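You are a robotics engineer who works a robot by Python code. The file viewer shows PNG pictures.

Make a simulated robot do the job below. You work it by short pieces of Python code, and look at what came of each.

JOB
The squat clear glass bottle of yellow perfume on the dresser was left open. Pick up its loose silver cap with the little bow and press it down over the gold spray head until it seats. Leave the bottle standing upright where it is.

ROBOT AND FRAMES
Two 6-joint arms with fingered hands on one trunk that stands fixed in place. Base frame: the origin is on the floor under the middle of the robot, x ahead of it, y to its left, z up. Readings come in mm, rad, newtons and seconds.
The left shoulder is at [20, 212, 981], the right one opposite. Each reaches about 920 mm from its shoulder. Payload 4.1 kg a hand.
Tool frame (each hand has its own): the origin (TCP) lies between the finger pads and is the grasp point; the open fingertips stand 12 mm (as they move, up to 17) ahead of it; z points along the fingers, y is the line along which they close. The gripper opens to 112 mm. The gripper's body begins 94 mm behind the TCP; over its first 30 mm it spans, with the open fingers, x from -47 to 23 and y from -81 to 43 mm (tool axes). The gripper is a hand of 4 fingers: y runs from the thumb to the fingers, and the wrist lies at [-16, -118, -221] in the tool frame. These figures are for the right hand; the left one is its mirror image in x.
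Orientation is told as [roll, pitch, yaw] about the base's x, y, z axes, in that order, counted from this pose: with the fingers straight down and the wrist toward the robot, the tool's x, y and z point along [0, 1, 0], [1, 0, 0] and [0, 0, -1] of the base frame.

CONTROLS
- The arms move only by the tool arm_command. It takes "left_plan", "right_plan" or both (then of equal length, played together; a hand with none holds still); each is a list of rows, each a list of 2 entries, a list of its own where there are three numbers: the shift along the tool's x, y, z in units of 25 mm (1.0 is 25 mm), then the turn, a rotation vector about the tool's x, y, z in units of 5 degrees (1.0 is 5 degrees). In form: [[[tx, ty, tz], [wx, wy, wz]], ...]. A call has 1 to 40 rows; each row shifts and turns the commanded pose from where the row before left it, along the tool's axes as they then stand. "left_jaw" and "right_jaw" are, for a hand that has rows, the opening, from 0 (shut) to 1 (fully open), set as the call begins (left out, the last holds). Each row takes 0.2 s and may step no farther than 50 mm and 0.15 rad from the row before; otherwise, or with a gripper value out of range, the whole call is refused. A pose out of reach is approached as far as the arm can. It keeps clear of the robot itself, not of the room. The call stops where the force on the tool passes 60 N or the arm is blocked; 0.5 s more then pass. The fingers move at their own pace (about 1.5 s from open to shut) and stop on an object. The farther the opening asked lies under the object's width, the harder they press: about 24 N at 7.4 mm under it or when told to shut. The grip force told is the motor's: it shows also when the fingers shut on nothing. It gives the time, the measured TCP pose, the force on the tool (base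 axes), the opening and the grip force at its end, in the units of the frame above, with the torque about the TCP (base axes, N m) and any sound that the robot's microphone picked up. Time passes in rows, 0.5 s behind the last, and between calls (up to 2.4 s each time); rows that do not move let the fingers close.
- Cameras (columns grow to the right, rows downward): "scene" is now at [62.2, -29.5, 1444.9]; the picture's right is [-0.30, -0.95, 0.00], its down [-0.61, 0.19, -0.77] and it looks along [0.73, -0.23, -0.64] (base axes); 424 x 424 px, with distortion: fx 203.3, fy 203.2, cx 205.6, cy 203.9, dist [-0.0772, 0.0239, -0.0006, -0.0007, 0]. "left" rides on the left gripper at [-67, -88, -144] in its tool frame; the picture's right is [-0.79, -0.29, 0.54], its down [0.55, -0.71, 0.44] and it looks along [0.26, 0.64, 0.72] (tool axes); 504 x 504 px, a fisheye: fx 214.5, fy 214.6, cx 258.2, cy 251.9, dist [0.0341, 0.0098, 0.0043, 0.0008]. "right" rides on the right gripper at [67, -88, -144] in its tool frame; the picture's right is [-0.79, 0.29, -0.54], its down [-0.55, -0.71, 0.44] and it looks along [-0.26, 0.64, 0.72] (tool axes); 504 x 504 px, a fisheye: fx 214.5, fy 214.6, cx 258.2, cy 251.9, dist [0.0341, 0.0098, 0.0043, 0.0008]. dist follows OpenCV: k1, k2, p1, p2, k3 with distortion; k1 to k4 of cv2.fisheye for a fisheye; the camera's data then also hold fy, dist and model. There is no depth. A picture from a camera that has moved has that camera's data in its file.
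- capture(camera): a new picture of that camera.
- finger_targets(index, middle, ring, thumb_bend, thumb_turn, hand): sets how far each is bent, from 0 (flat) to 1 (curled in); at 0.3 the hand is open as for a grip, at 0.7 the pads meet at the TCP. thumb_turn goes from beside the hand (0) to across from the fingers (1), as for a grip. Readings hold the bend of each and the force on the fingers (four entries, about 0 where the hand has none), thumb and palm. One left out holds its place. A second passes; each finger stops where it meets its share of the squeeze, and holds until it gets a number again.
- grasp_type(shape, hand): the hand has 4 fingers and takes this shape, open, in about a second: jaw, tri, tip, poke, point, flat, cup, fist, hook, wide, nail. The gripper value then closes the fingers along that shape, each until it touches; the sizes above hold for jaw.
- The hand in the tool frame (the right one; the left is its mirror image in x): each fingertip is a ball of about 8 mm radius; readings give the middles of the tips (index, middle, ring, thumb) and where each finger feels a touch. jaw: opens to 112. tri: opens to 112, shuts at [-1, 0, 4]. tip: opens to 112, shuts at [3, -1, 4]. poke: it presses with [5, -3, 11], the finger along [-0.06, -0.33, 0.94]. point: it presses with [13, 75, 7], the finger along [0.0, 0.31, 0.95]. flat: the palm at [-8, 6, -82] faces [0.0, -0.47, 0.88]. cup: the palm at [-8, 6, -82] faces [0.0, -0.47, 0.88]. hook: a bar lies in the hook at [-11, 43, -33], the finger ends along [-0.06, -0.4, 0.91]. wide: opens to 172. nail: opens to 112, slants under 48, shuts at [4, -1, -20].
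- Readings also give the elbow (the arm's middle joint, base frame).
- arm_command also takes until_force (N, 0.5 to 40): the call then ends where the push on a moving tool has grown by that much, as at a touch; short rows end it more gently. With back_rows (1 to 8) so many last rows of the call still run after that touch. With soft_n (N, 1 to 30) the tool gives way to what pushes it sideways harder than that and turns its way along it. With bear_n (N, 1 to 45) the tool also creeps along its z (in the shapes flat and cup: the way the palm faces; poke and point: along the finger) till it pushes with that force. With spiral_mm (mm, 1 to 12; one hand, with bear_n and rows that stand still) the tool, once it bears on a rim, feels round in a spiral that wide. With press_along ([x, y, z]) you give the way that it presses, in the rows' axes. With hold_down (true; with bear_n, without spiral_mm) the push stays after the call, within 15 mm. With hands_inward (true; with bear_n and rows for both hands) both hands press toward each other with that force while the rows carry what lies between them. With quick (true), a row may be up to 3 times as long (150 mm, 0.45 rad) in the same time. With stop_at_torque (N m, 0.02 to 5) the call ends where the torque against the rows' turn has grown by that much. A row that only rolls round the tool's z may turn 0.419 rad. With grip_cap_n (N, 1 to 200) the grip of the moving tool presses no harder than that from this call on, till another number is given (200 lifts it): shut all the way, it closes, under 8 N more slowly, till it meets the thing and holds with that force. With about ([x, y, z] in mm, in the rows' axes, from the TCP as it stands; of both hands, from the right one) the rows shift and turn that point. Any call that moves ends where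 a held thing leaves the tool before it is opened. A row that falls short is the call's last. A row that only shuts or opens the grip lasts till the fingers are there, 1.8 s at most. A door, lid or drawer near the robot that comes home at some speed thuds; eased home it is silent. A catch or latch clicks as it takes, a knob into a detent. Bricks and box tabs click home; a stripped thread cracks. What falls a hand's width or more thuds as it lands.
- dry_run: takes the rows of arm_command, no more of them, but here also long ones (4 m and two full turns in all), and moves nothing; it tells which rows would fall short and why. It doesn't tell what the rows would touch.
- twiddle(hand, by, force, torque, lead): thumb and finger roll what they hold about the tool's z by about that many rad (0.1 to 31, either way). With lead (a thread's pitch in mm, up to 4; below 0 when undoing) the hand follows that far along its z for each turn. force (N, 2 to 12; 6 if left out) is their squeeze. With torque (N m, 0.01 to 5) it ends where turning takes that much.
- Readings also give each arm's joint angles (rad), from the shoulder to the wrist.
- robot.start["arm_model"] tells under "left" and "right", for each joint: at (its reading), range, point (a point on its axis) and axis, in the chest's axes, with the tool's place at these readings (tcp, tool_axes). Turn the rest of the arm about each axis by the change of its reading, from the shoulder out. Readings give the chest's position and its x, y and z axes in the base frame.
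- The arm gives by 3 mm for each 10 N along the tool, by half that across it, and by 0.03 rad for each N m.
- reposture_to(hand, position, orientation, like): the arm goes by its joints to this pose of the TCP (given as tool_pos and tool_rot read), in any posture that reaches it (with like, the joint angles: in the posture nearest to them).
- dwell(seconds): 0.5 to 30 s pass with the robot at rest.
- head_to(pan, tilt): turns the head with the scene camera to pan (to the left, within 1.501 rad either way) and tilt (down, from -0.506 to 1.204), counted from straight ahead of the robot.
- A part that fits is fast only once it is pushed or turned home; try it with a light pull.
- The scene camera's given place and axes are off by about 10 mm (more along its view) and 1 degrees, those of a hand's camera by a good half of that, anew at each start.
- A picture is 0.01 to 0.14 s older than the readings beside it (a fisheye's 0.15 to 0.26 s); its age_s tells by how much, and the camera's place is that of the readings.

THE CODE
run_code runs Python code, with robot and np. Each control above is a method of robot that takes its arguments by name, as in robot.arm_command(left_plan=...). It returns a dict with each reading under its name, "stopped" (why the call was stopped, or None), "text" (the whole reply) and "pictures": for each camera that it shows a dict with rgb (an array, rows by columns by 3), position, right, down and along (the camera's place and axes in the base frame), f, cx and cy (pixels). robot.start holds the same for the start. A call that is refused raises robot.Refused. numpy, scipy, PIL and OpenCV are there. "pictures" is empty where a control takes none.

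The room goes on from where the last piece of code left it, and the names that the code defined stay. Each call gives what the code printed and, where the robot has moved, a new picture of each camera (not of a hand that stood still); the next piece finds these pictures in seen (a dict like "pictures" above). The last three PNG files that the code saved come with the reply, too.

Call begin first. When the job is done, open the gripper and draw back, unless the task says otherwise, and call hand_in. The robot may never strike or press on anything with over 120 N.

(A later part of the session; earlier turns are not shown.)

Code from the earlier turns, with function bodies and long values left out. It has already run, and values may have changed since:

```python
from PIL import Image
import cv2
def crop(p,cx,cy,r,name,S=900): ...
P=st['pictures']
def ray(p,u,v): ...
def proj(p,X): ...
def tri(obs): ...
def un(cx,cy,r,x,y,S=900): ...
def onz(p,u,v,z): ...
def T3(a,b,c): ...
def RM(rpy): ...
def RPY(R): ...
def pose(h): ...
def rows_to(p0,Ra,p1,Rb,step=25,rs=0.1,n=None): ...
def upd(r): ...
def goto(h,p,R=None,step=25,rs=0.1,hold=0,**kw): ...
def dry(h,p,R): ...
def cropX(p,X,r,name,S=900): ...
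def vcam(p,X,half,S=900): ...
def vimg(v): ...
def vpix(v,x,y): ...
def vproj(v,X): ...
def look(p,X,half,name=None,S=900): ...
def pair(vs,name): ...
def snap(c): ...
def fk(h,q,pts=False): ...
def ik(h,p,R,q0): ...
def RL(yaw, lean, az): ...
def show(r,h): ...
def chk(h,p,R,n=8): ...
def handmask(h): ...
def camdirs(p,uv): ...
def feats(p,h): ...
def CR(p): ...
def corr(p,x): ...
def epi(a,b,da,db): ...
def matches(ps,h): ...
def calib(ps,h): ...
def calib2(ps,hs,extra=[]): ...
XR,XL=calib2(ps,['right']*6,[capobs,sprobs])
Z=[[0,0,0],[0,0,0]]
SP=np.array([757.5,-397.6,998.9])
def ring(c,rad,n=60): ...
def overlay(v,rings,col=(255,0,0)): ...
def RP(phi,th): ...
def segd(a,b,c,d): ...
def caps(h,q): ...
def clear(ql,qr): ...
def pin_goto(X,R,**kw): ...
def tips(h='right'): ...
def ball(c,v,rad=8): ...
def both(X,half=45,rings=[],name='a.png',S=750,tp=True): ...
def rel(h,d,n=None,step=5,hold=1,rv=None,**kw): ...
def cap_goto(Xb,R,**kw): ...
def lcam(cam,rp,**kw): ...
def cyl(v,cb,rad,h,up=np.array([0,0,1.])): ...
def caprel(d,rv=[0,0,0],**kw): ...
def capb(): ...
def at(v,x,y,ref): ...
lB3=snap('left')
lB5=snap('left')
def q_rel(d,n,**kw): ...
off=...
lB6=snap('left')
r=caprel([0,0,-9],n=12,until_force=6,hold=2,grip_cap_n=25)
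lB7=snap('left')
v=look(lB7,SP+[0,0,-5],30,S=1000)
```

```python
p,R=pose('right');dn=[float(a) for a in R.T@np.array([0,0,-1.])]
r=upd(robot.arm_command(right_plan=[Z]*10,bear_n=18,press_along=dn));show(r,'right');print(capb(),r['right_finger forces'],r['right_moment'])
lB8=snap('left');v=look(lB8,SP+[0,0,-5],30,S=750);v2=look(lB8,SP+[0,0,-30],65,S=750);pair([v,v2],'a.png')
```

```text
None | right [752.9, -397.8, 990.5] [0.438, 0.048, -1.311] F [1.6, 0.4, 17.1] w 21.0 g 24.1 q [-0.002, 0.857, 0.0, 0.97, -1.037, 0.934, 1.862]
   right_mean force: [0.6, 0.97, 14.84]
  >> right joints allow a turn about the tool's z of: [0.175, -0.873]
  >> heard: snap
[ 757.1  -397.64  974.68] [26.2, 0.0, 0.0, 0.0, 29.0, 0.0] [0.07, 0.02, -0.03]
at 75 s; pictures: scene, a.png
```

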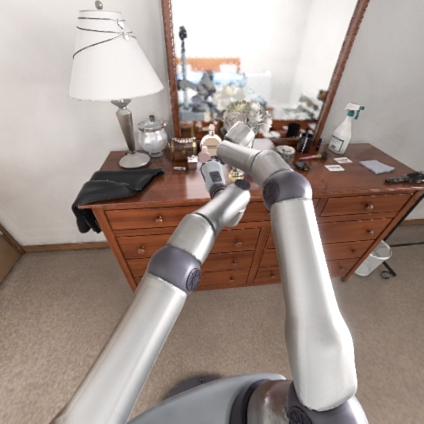

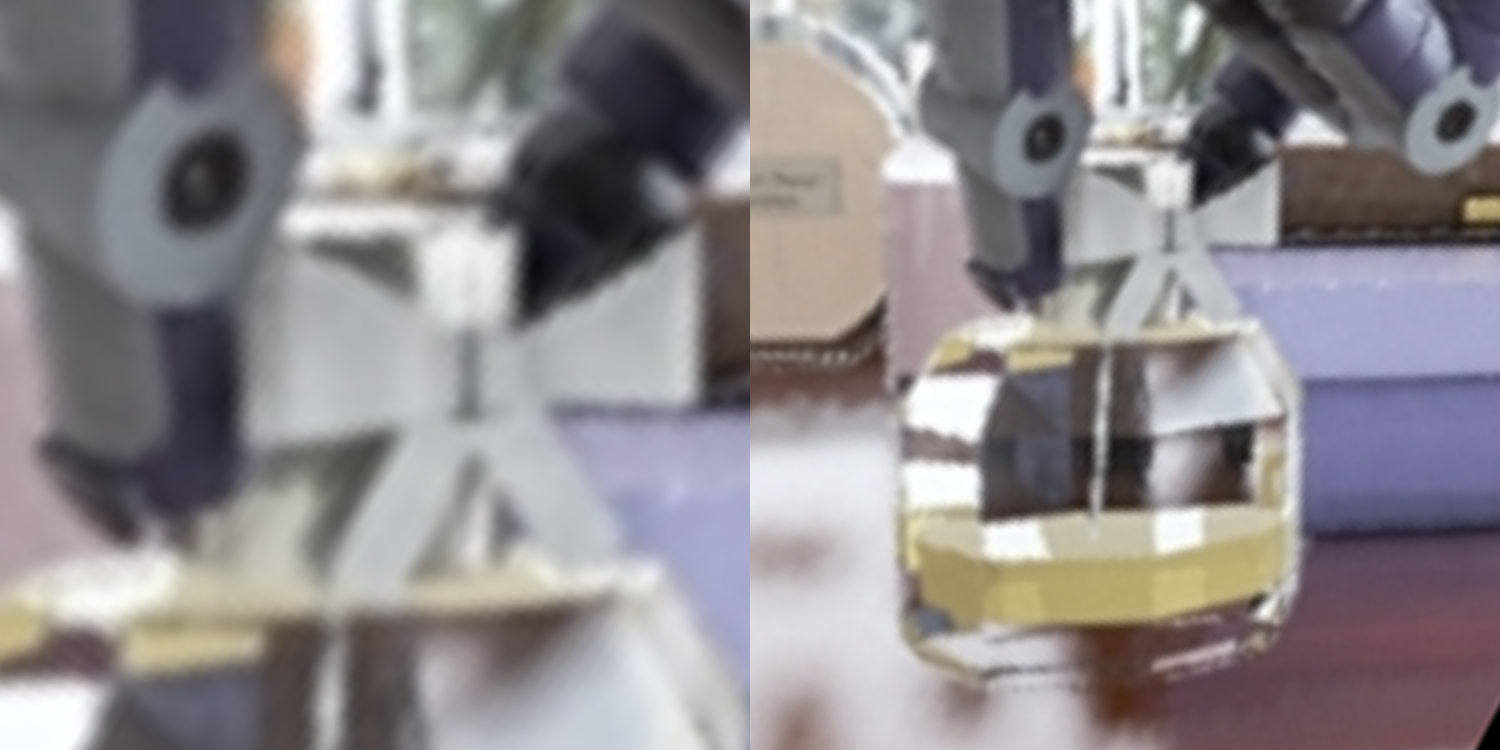

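```python
r=upd(robot.dwell(seconds=0.5));show(r,'right')
fz=r['right_mean force'][2]
if fz>3: r=rel('right',[0,0,min(3,0.15*fz)],n=2,hold=2)
r=upd(robot.arm_command(right_plan=[Z]*6,right_jaw=0.6));show(r,'right');print(r['right_finger forces'])
lB9=snap('left');v2=look(lB9,SP+[0,0,-20],70,S=900);pair([v2],'a.png')
```

```text
None | right [752.9, -397.9, 990.5] [0.437, 0.046, -1.311] F [1.6, 1.8, 16.7] w 21.0 g 23.9 q [-0.002, 0.857, 0.0, 0.97, -1.037, 0.934, 1.862]
   right_mean force: [1.72, 1.64, 17.08]
None | right [752.9, -397.7, 990.7] [0.438, 0.045, -1.31] F [0.8, 1.5, 14.3] w 20.5 g 23.7 q [-0.002, 0.855, 0.0, 0.972, -1.035, 0.932, 1.864]
   right_mean force: [0.94, 1.63, 14.27]
  >> right joints allow a turn about the tool's z of: [0.0, -1.92]
None | right [751.5, -397.6, 991.9] [0.438, 0.045, -1.31] F [-0.3, 0.3, 0.2] w 68.8 g 0.1 q [-0.003, 0.853, 0.0, 0.972, -1.035, 0.934, 1.862]
   right_mean force: [0.14, 0.23, 0.38]
  >> right joints allow a turn about the tool's z of: [0.0, -1.047]
[0.1, 0.0, 0.0, 0.0, 0.0, 0.0]
at 80 s; pictures: scene, right, a.png
```

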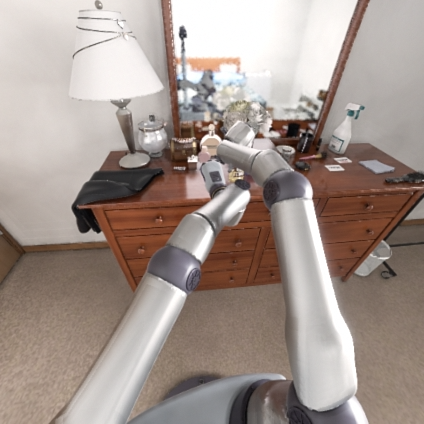

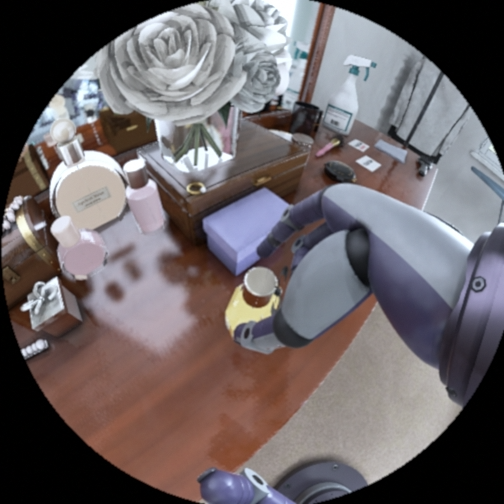

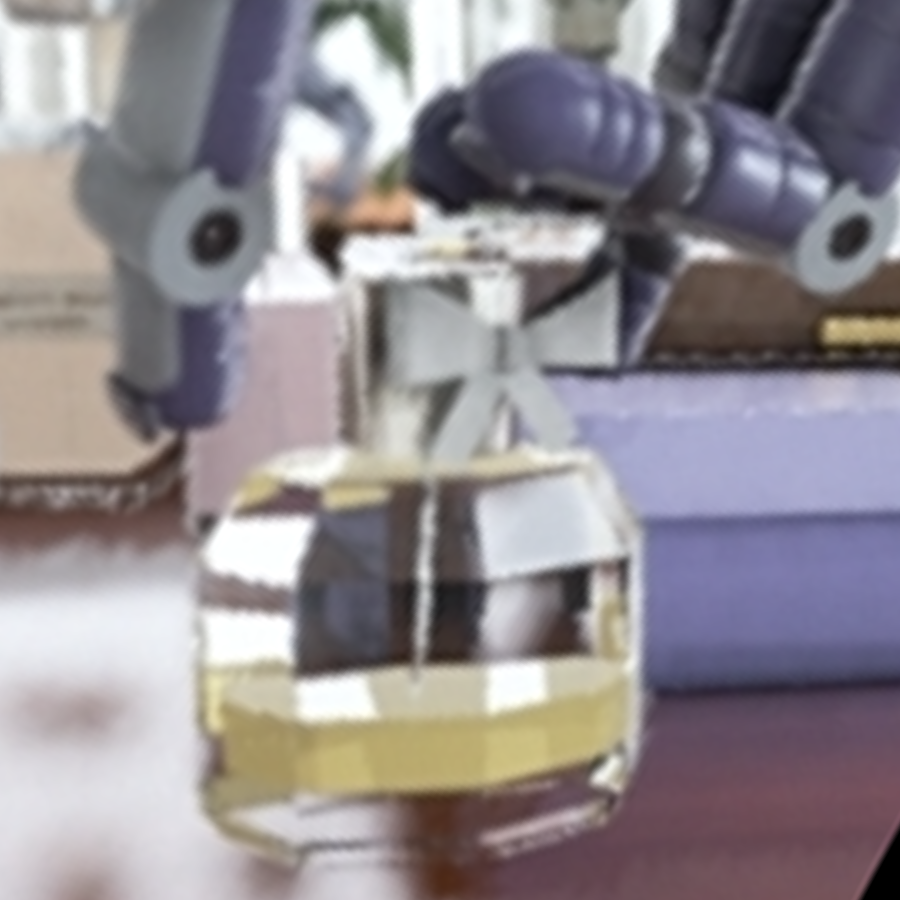

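```python
r=rel('right',[-10,0,45],step=7,hold=0,until_force=4)
r=rel('right',[-95,-50,35],step=14,hold=3)
lF=snap('left');rF=snap('right')
v1=look(lF,SP+[0,0,-20],65,S=750);v2=look(corr(rF,XR),SP+[0,0,-20],65,S=750);pair([v1,v2],'a.png')
v0=look(lB3,SP+[0,0,-20],65,S=750);pair([v0,v1],'b.png')
```

```text
None | right [742.5, -397.4, 1026.3] [0.425, 0.049, -1.313] F [-0.3, 0.2, 0.7] w 68.8 g 0.2 q [-0.031, 0.84, 0.0, 0.874, -0.972, 1.03, 1.758]
  >> right joints allow a turn about the tool's z of: [0.0, -0.873]
None | right [648.2, -447.6, 1060.9] [0.425, 0.049, -1.313] F [0.0, -0.1, 0.4] w 68.8 g 0.1 q [0.042, 0.482, 0.0, 1.384, -1.052, 0.888, 1.866]
   right_mean force: [0.0, -0.14, 0.0]
  >> right joints allow a turn about the tool's z of: [0.524, -0.873]
at 85 s; pictures: scene, right, a.png, b.png
```

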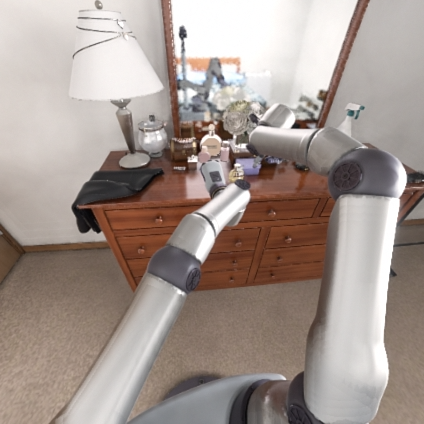

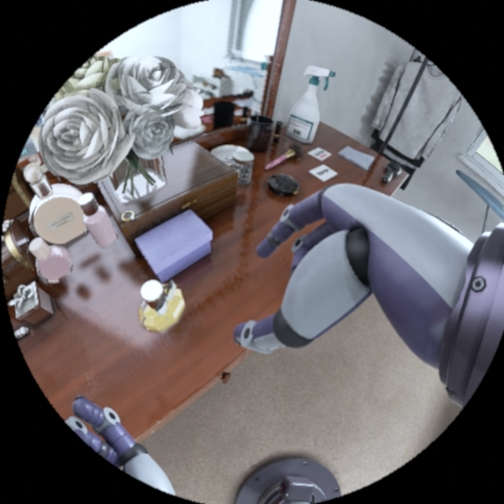

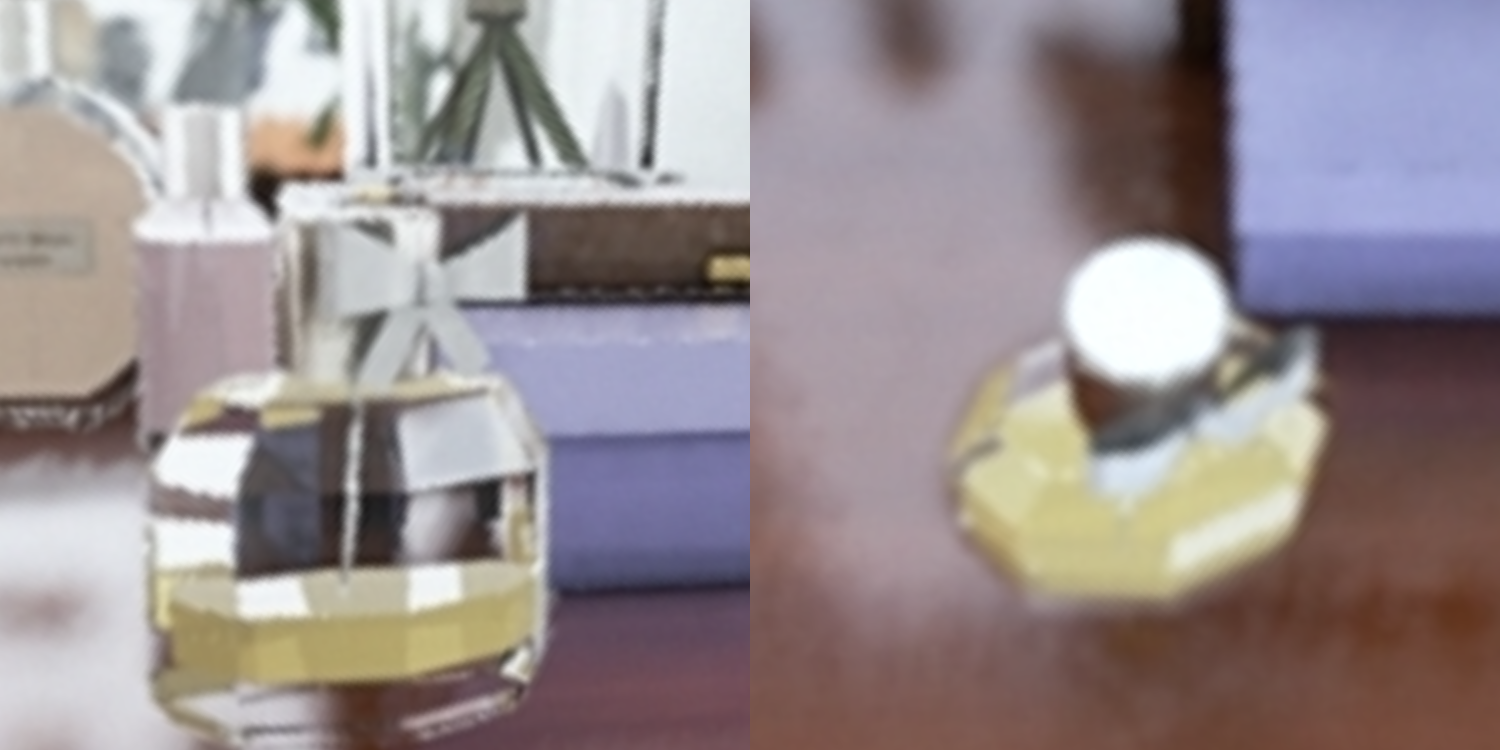

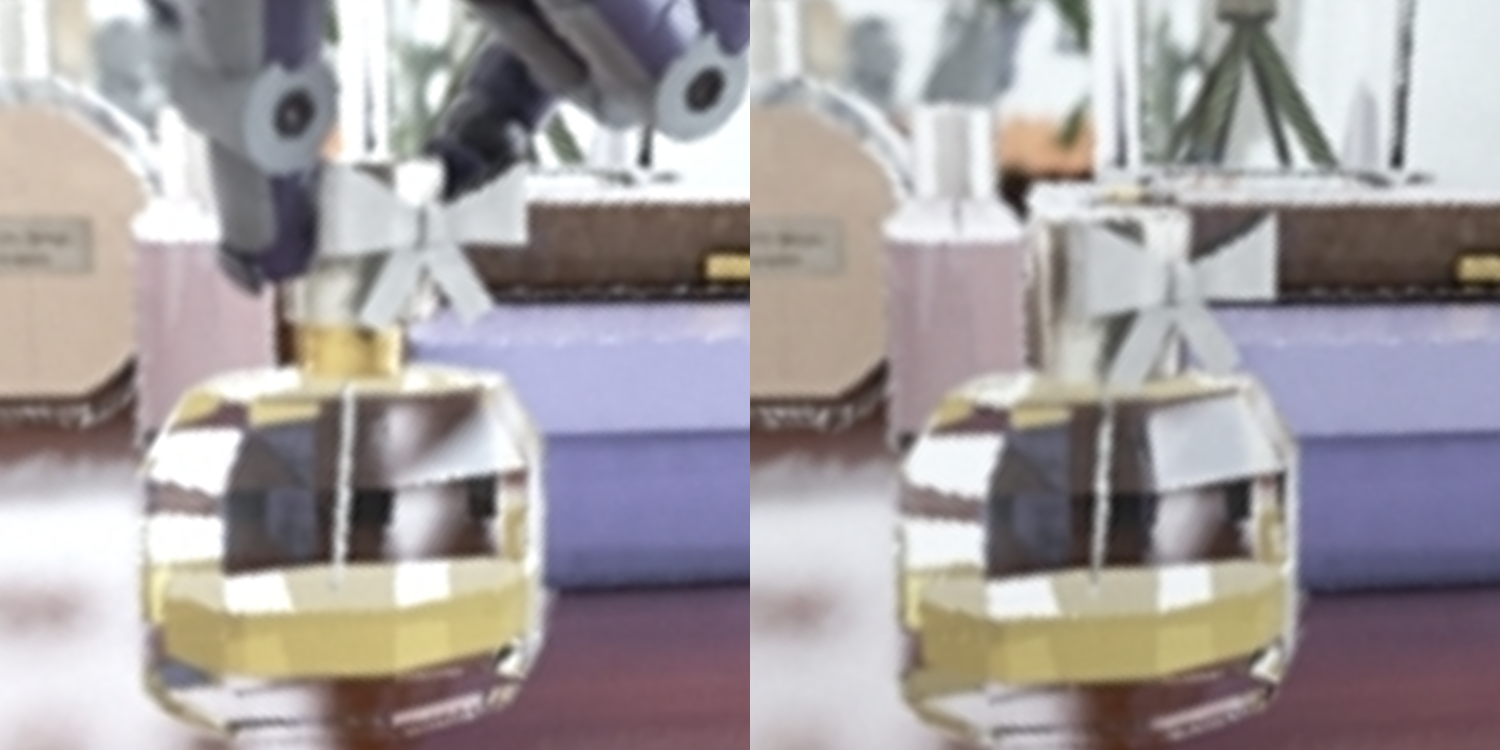

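```python
r=goto('left',[620,-90,1030],RM([0,-1.0,0]),step=18,rs=0.05)
r=goto('left',[540,30,1070],RM([0,-1.0,0]),step=18,rs=0.05)
r=rel('right',[-70,-20,30],step=14,hold=1)
r=upd(robot.grasp_type(shape='jaw',hand='right'));r=upd(robot.grasp_type(shape='jaw',hand='left'));show(r,'left');show(r,'right')
sF=snap('scene');rF=snap('right')
a=cv2.resize(P['scene']['rgb'][95:215,150:290].astype('uint8'),None,fx=5,fy=5,interpolation=cv2.INTER_CUBIC);b=cv2.resize(sF['rgb'][95:215,150:290].astype('uint8'),None,fx=5,fy=5,interpolation=cv2.INTER_CUBIC)
Image.fromarray(np.hstack([a,b])).save('a.png');look(corr(rF,XR),SP+[0,0,-25],70,'b.png',S=700)
```

```text
None | left [619.8, -89.9, 1028.3] [0.0, -1.002, 0.0] F [-0.3, 0.1, 0.0] w 0.0 g 0.1 q [-0.789, 0.883, 0.0, 1.691, 0.817, -1.239, -0.754]
  >> left joints allow a turn about the tool's z of: [1.396, -3.491]
None | left [538.6, 29.1, 1071.1] [0.0, -1.002, 0.002] F [0.0, -0.7, 0.3] w 0.0 g 0.0 q [-0.763, 0.525, 0.0, 2.183, 0.764, -1.325, -0.648]
  >> left joints allow a turn about the tool's z of: [5.411, -3.491]
None | right [578.7, -469.6, 1092.2] [0.425, 0.049, -1.313] F [0.4, -1.1, 0.7] w 68.8 g 0.1 q [0.072, 0.276, 0.0, 1.588, -1.047, 0.866, 1.845]
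  >> right joints allow a turn about the tool's z of: [0.873, -0.698]
None | left [538.9, 28.8, 1070.9] [0.002, -1.002, 0.002] F [-0.8, 0.0, -0.1] w 103.2 g 0.0 q [-0.763, 0.525, 0.0, 2.182, 0.766, -1.323, -0.649]
None | right [579.0, -469.5, 1092.2] [0.425, 0.049, -1.313] F [-0.8, 0.4, -0.5] w 107.2 g 0.0 q [0.072, 0.278, 0.0, 1.585, -1.045, 0.867, 1.845]
at 93 s; pictures: scene, right, left, a.png, b.png
```

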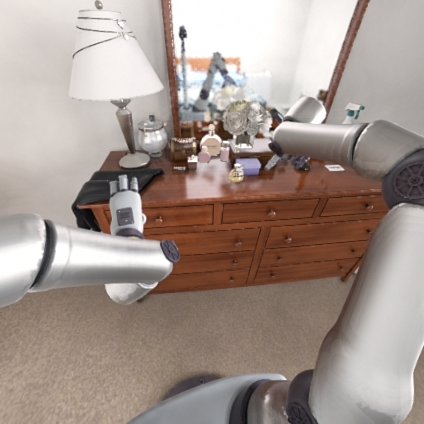

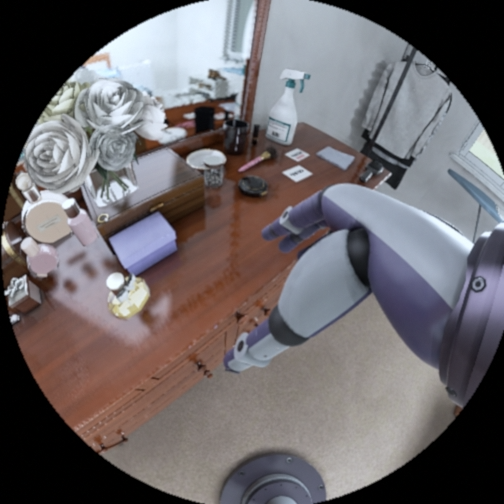

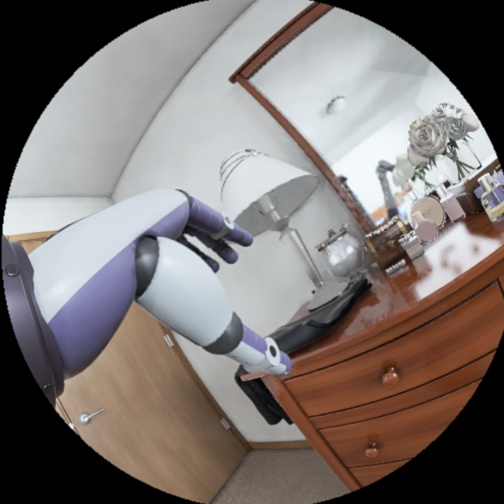

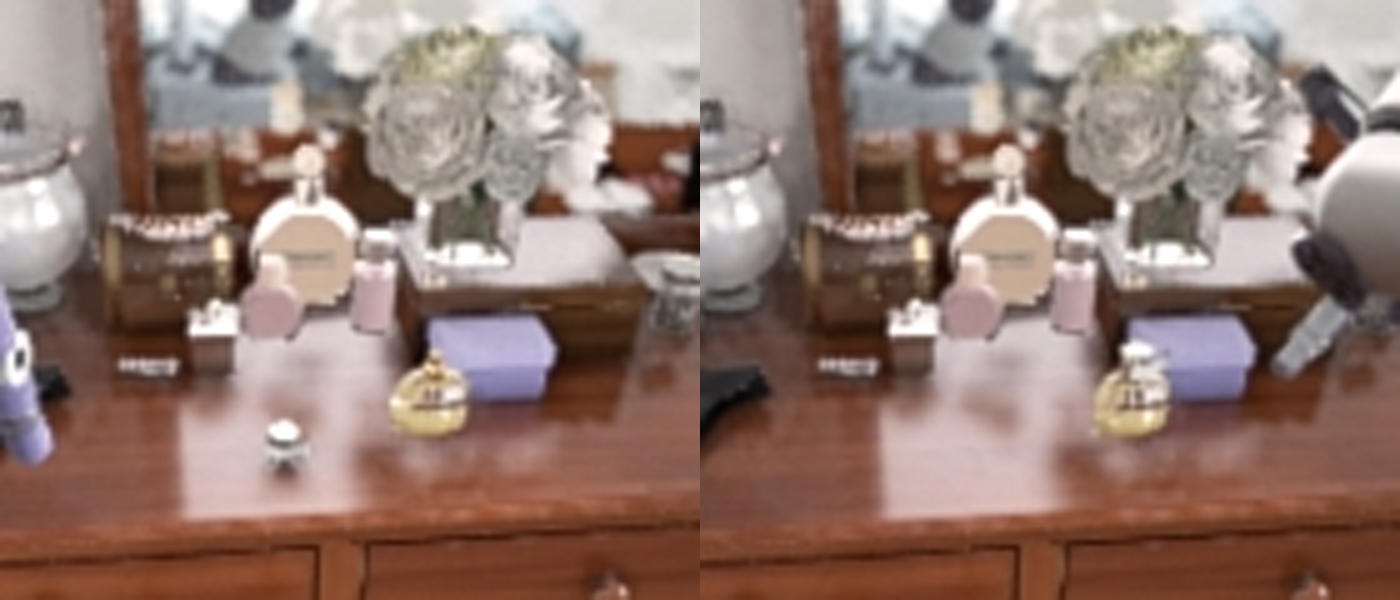

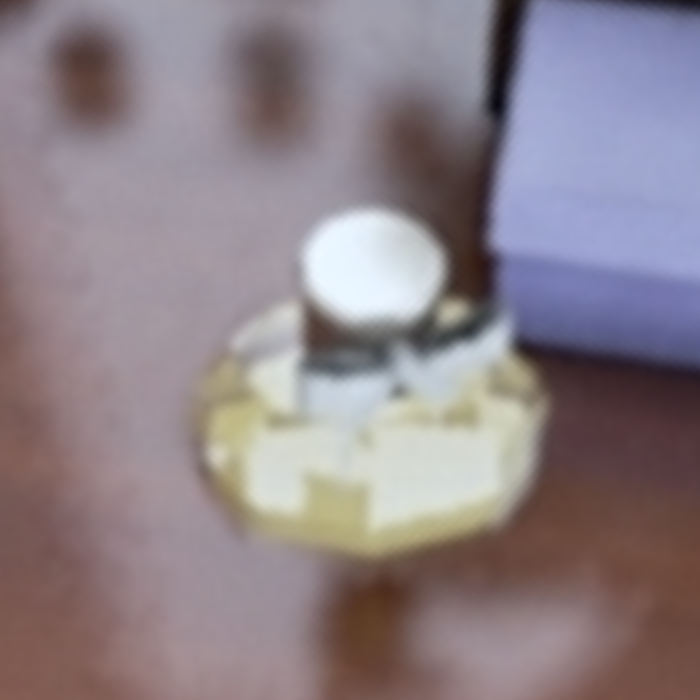

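Request:
hand_in()

```text
Handed in.
```

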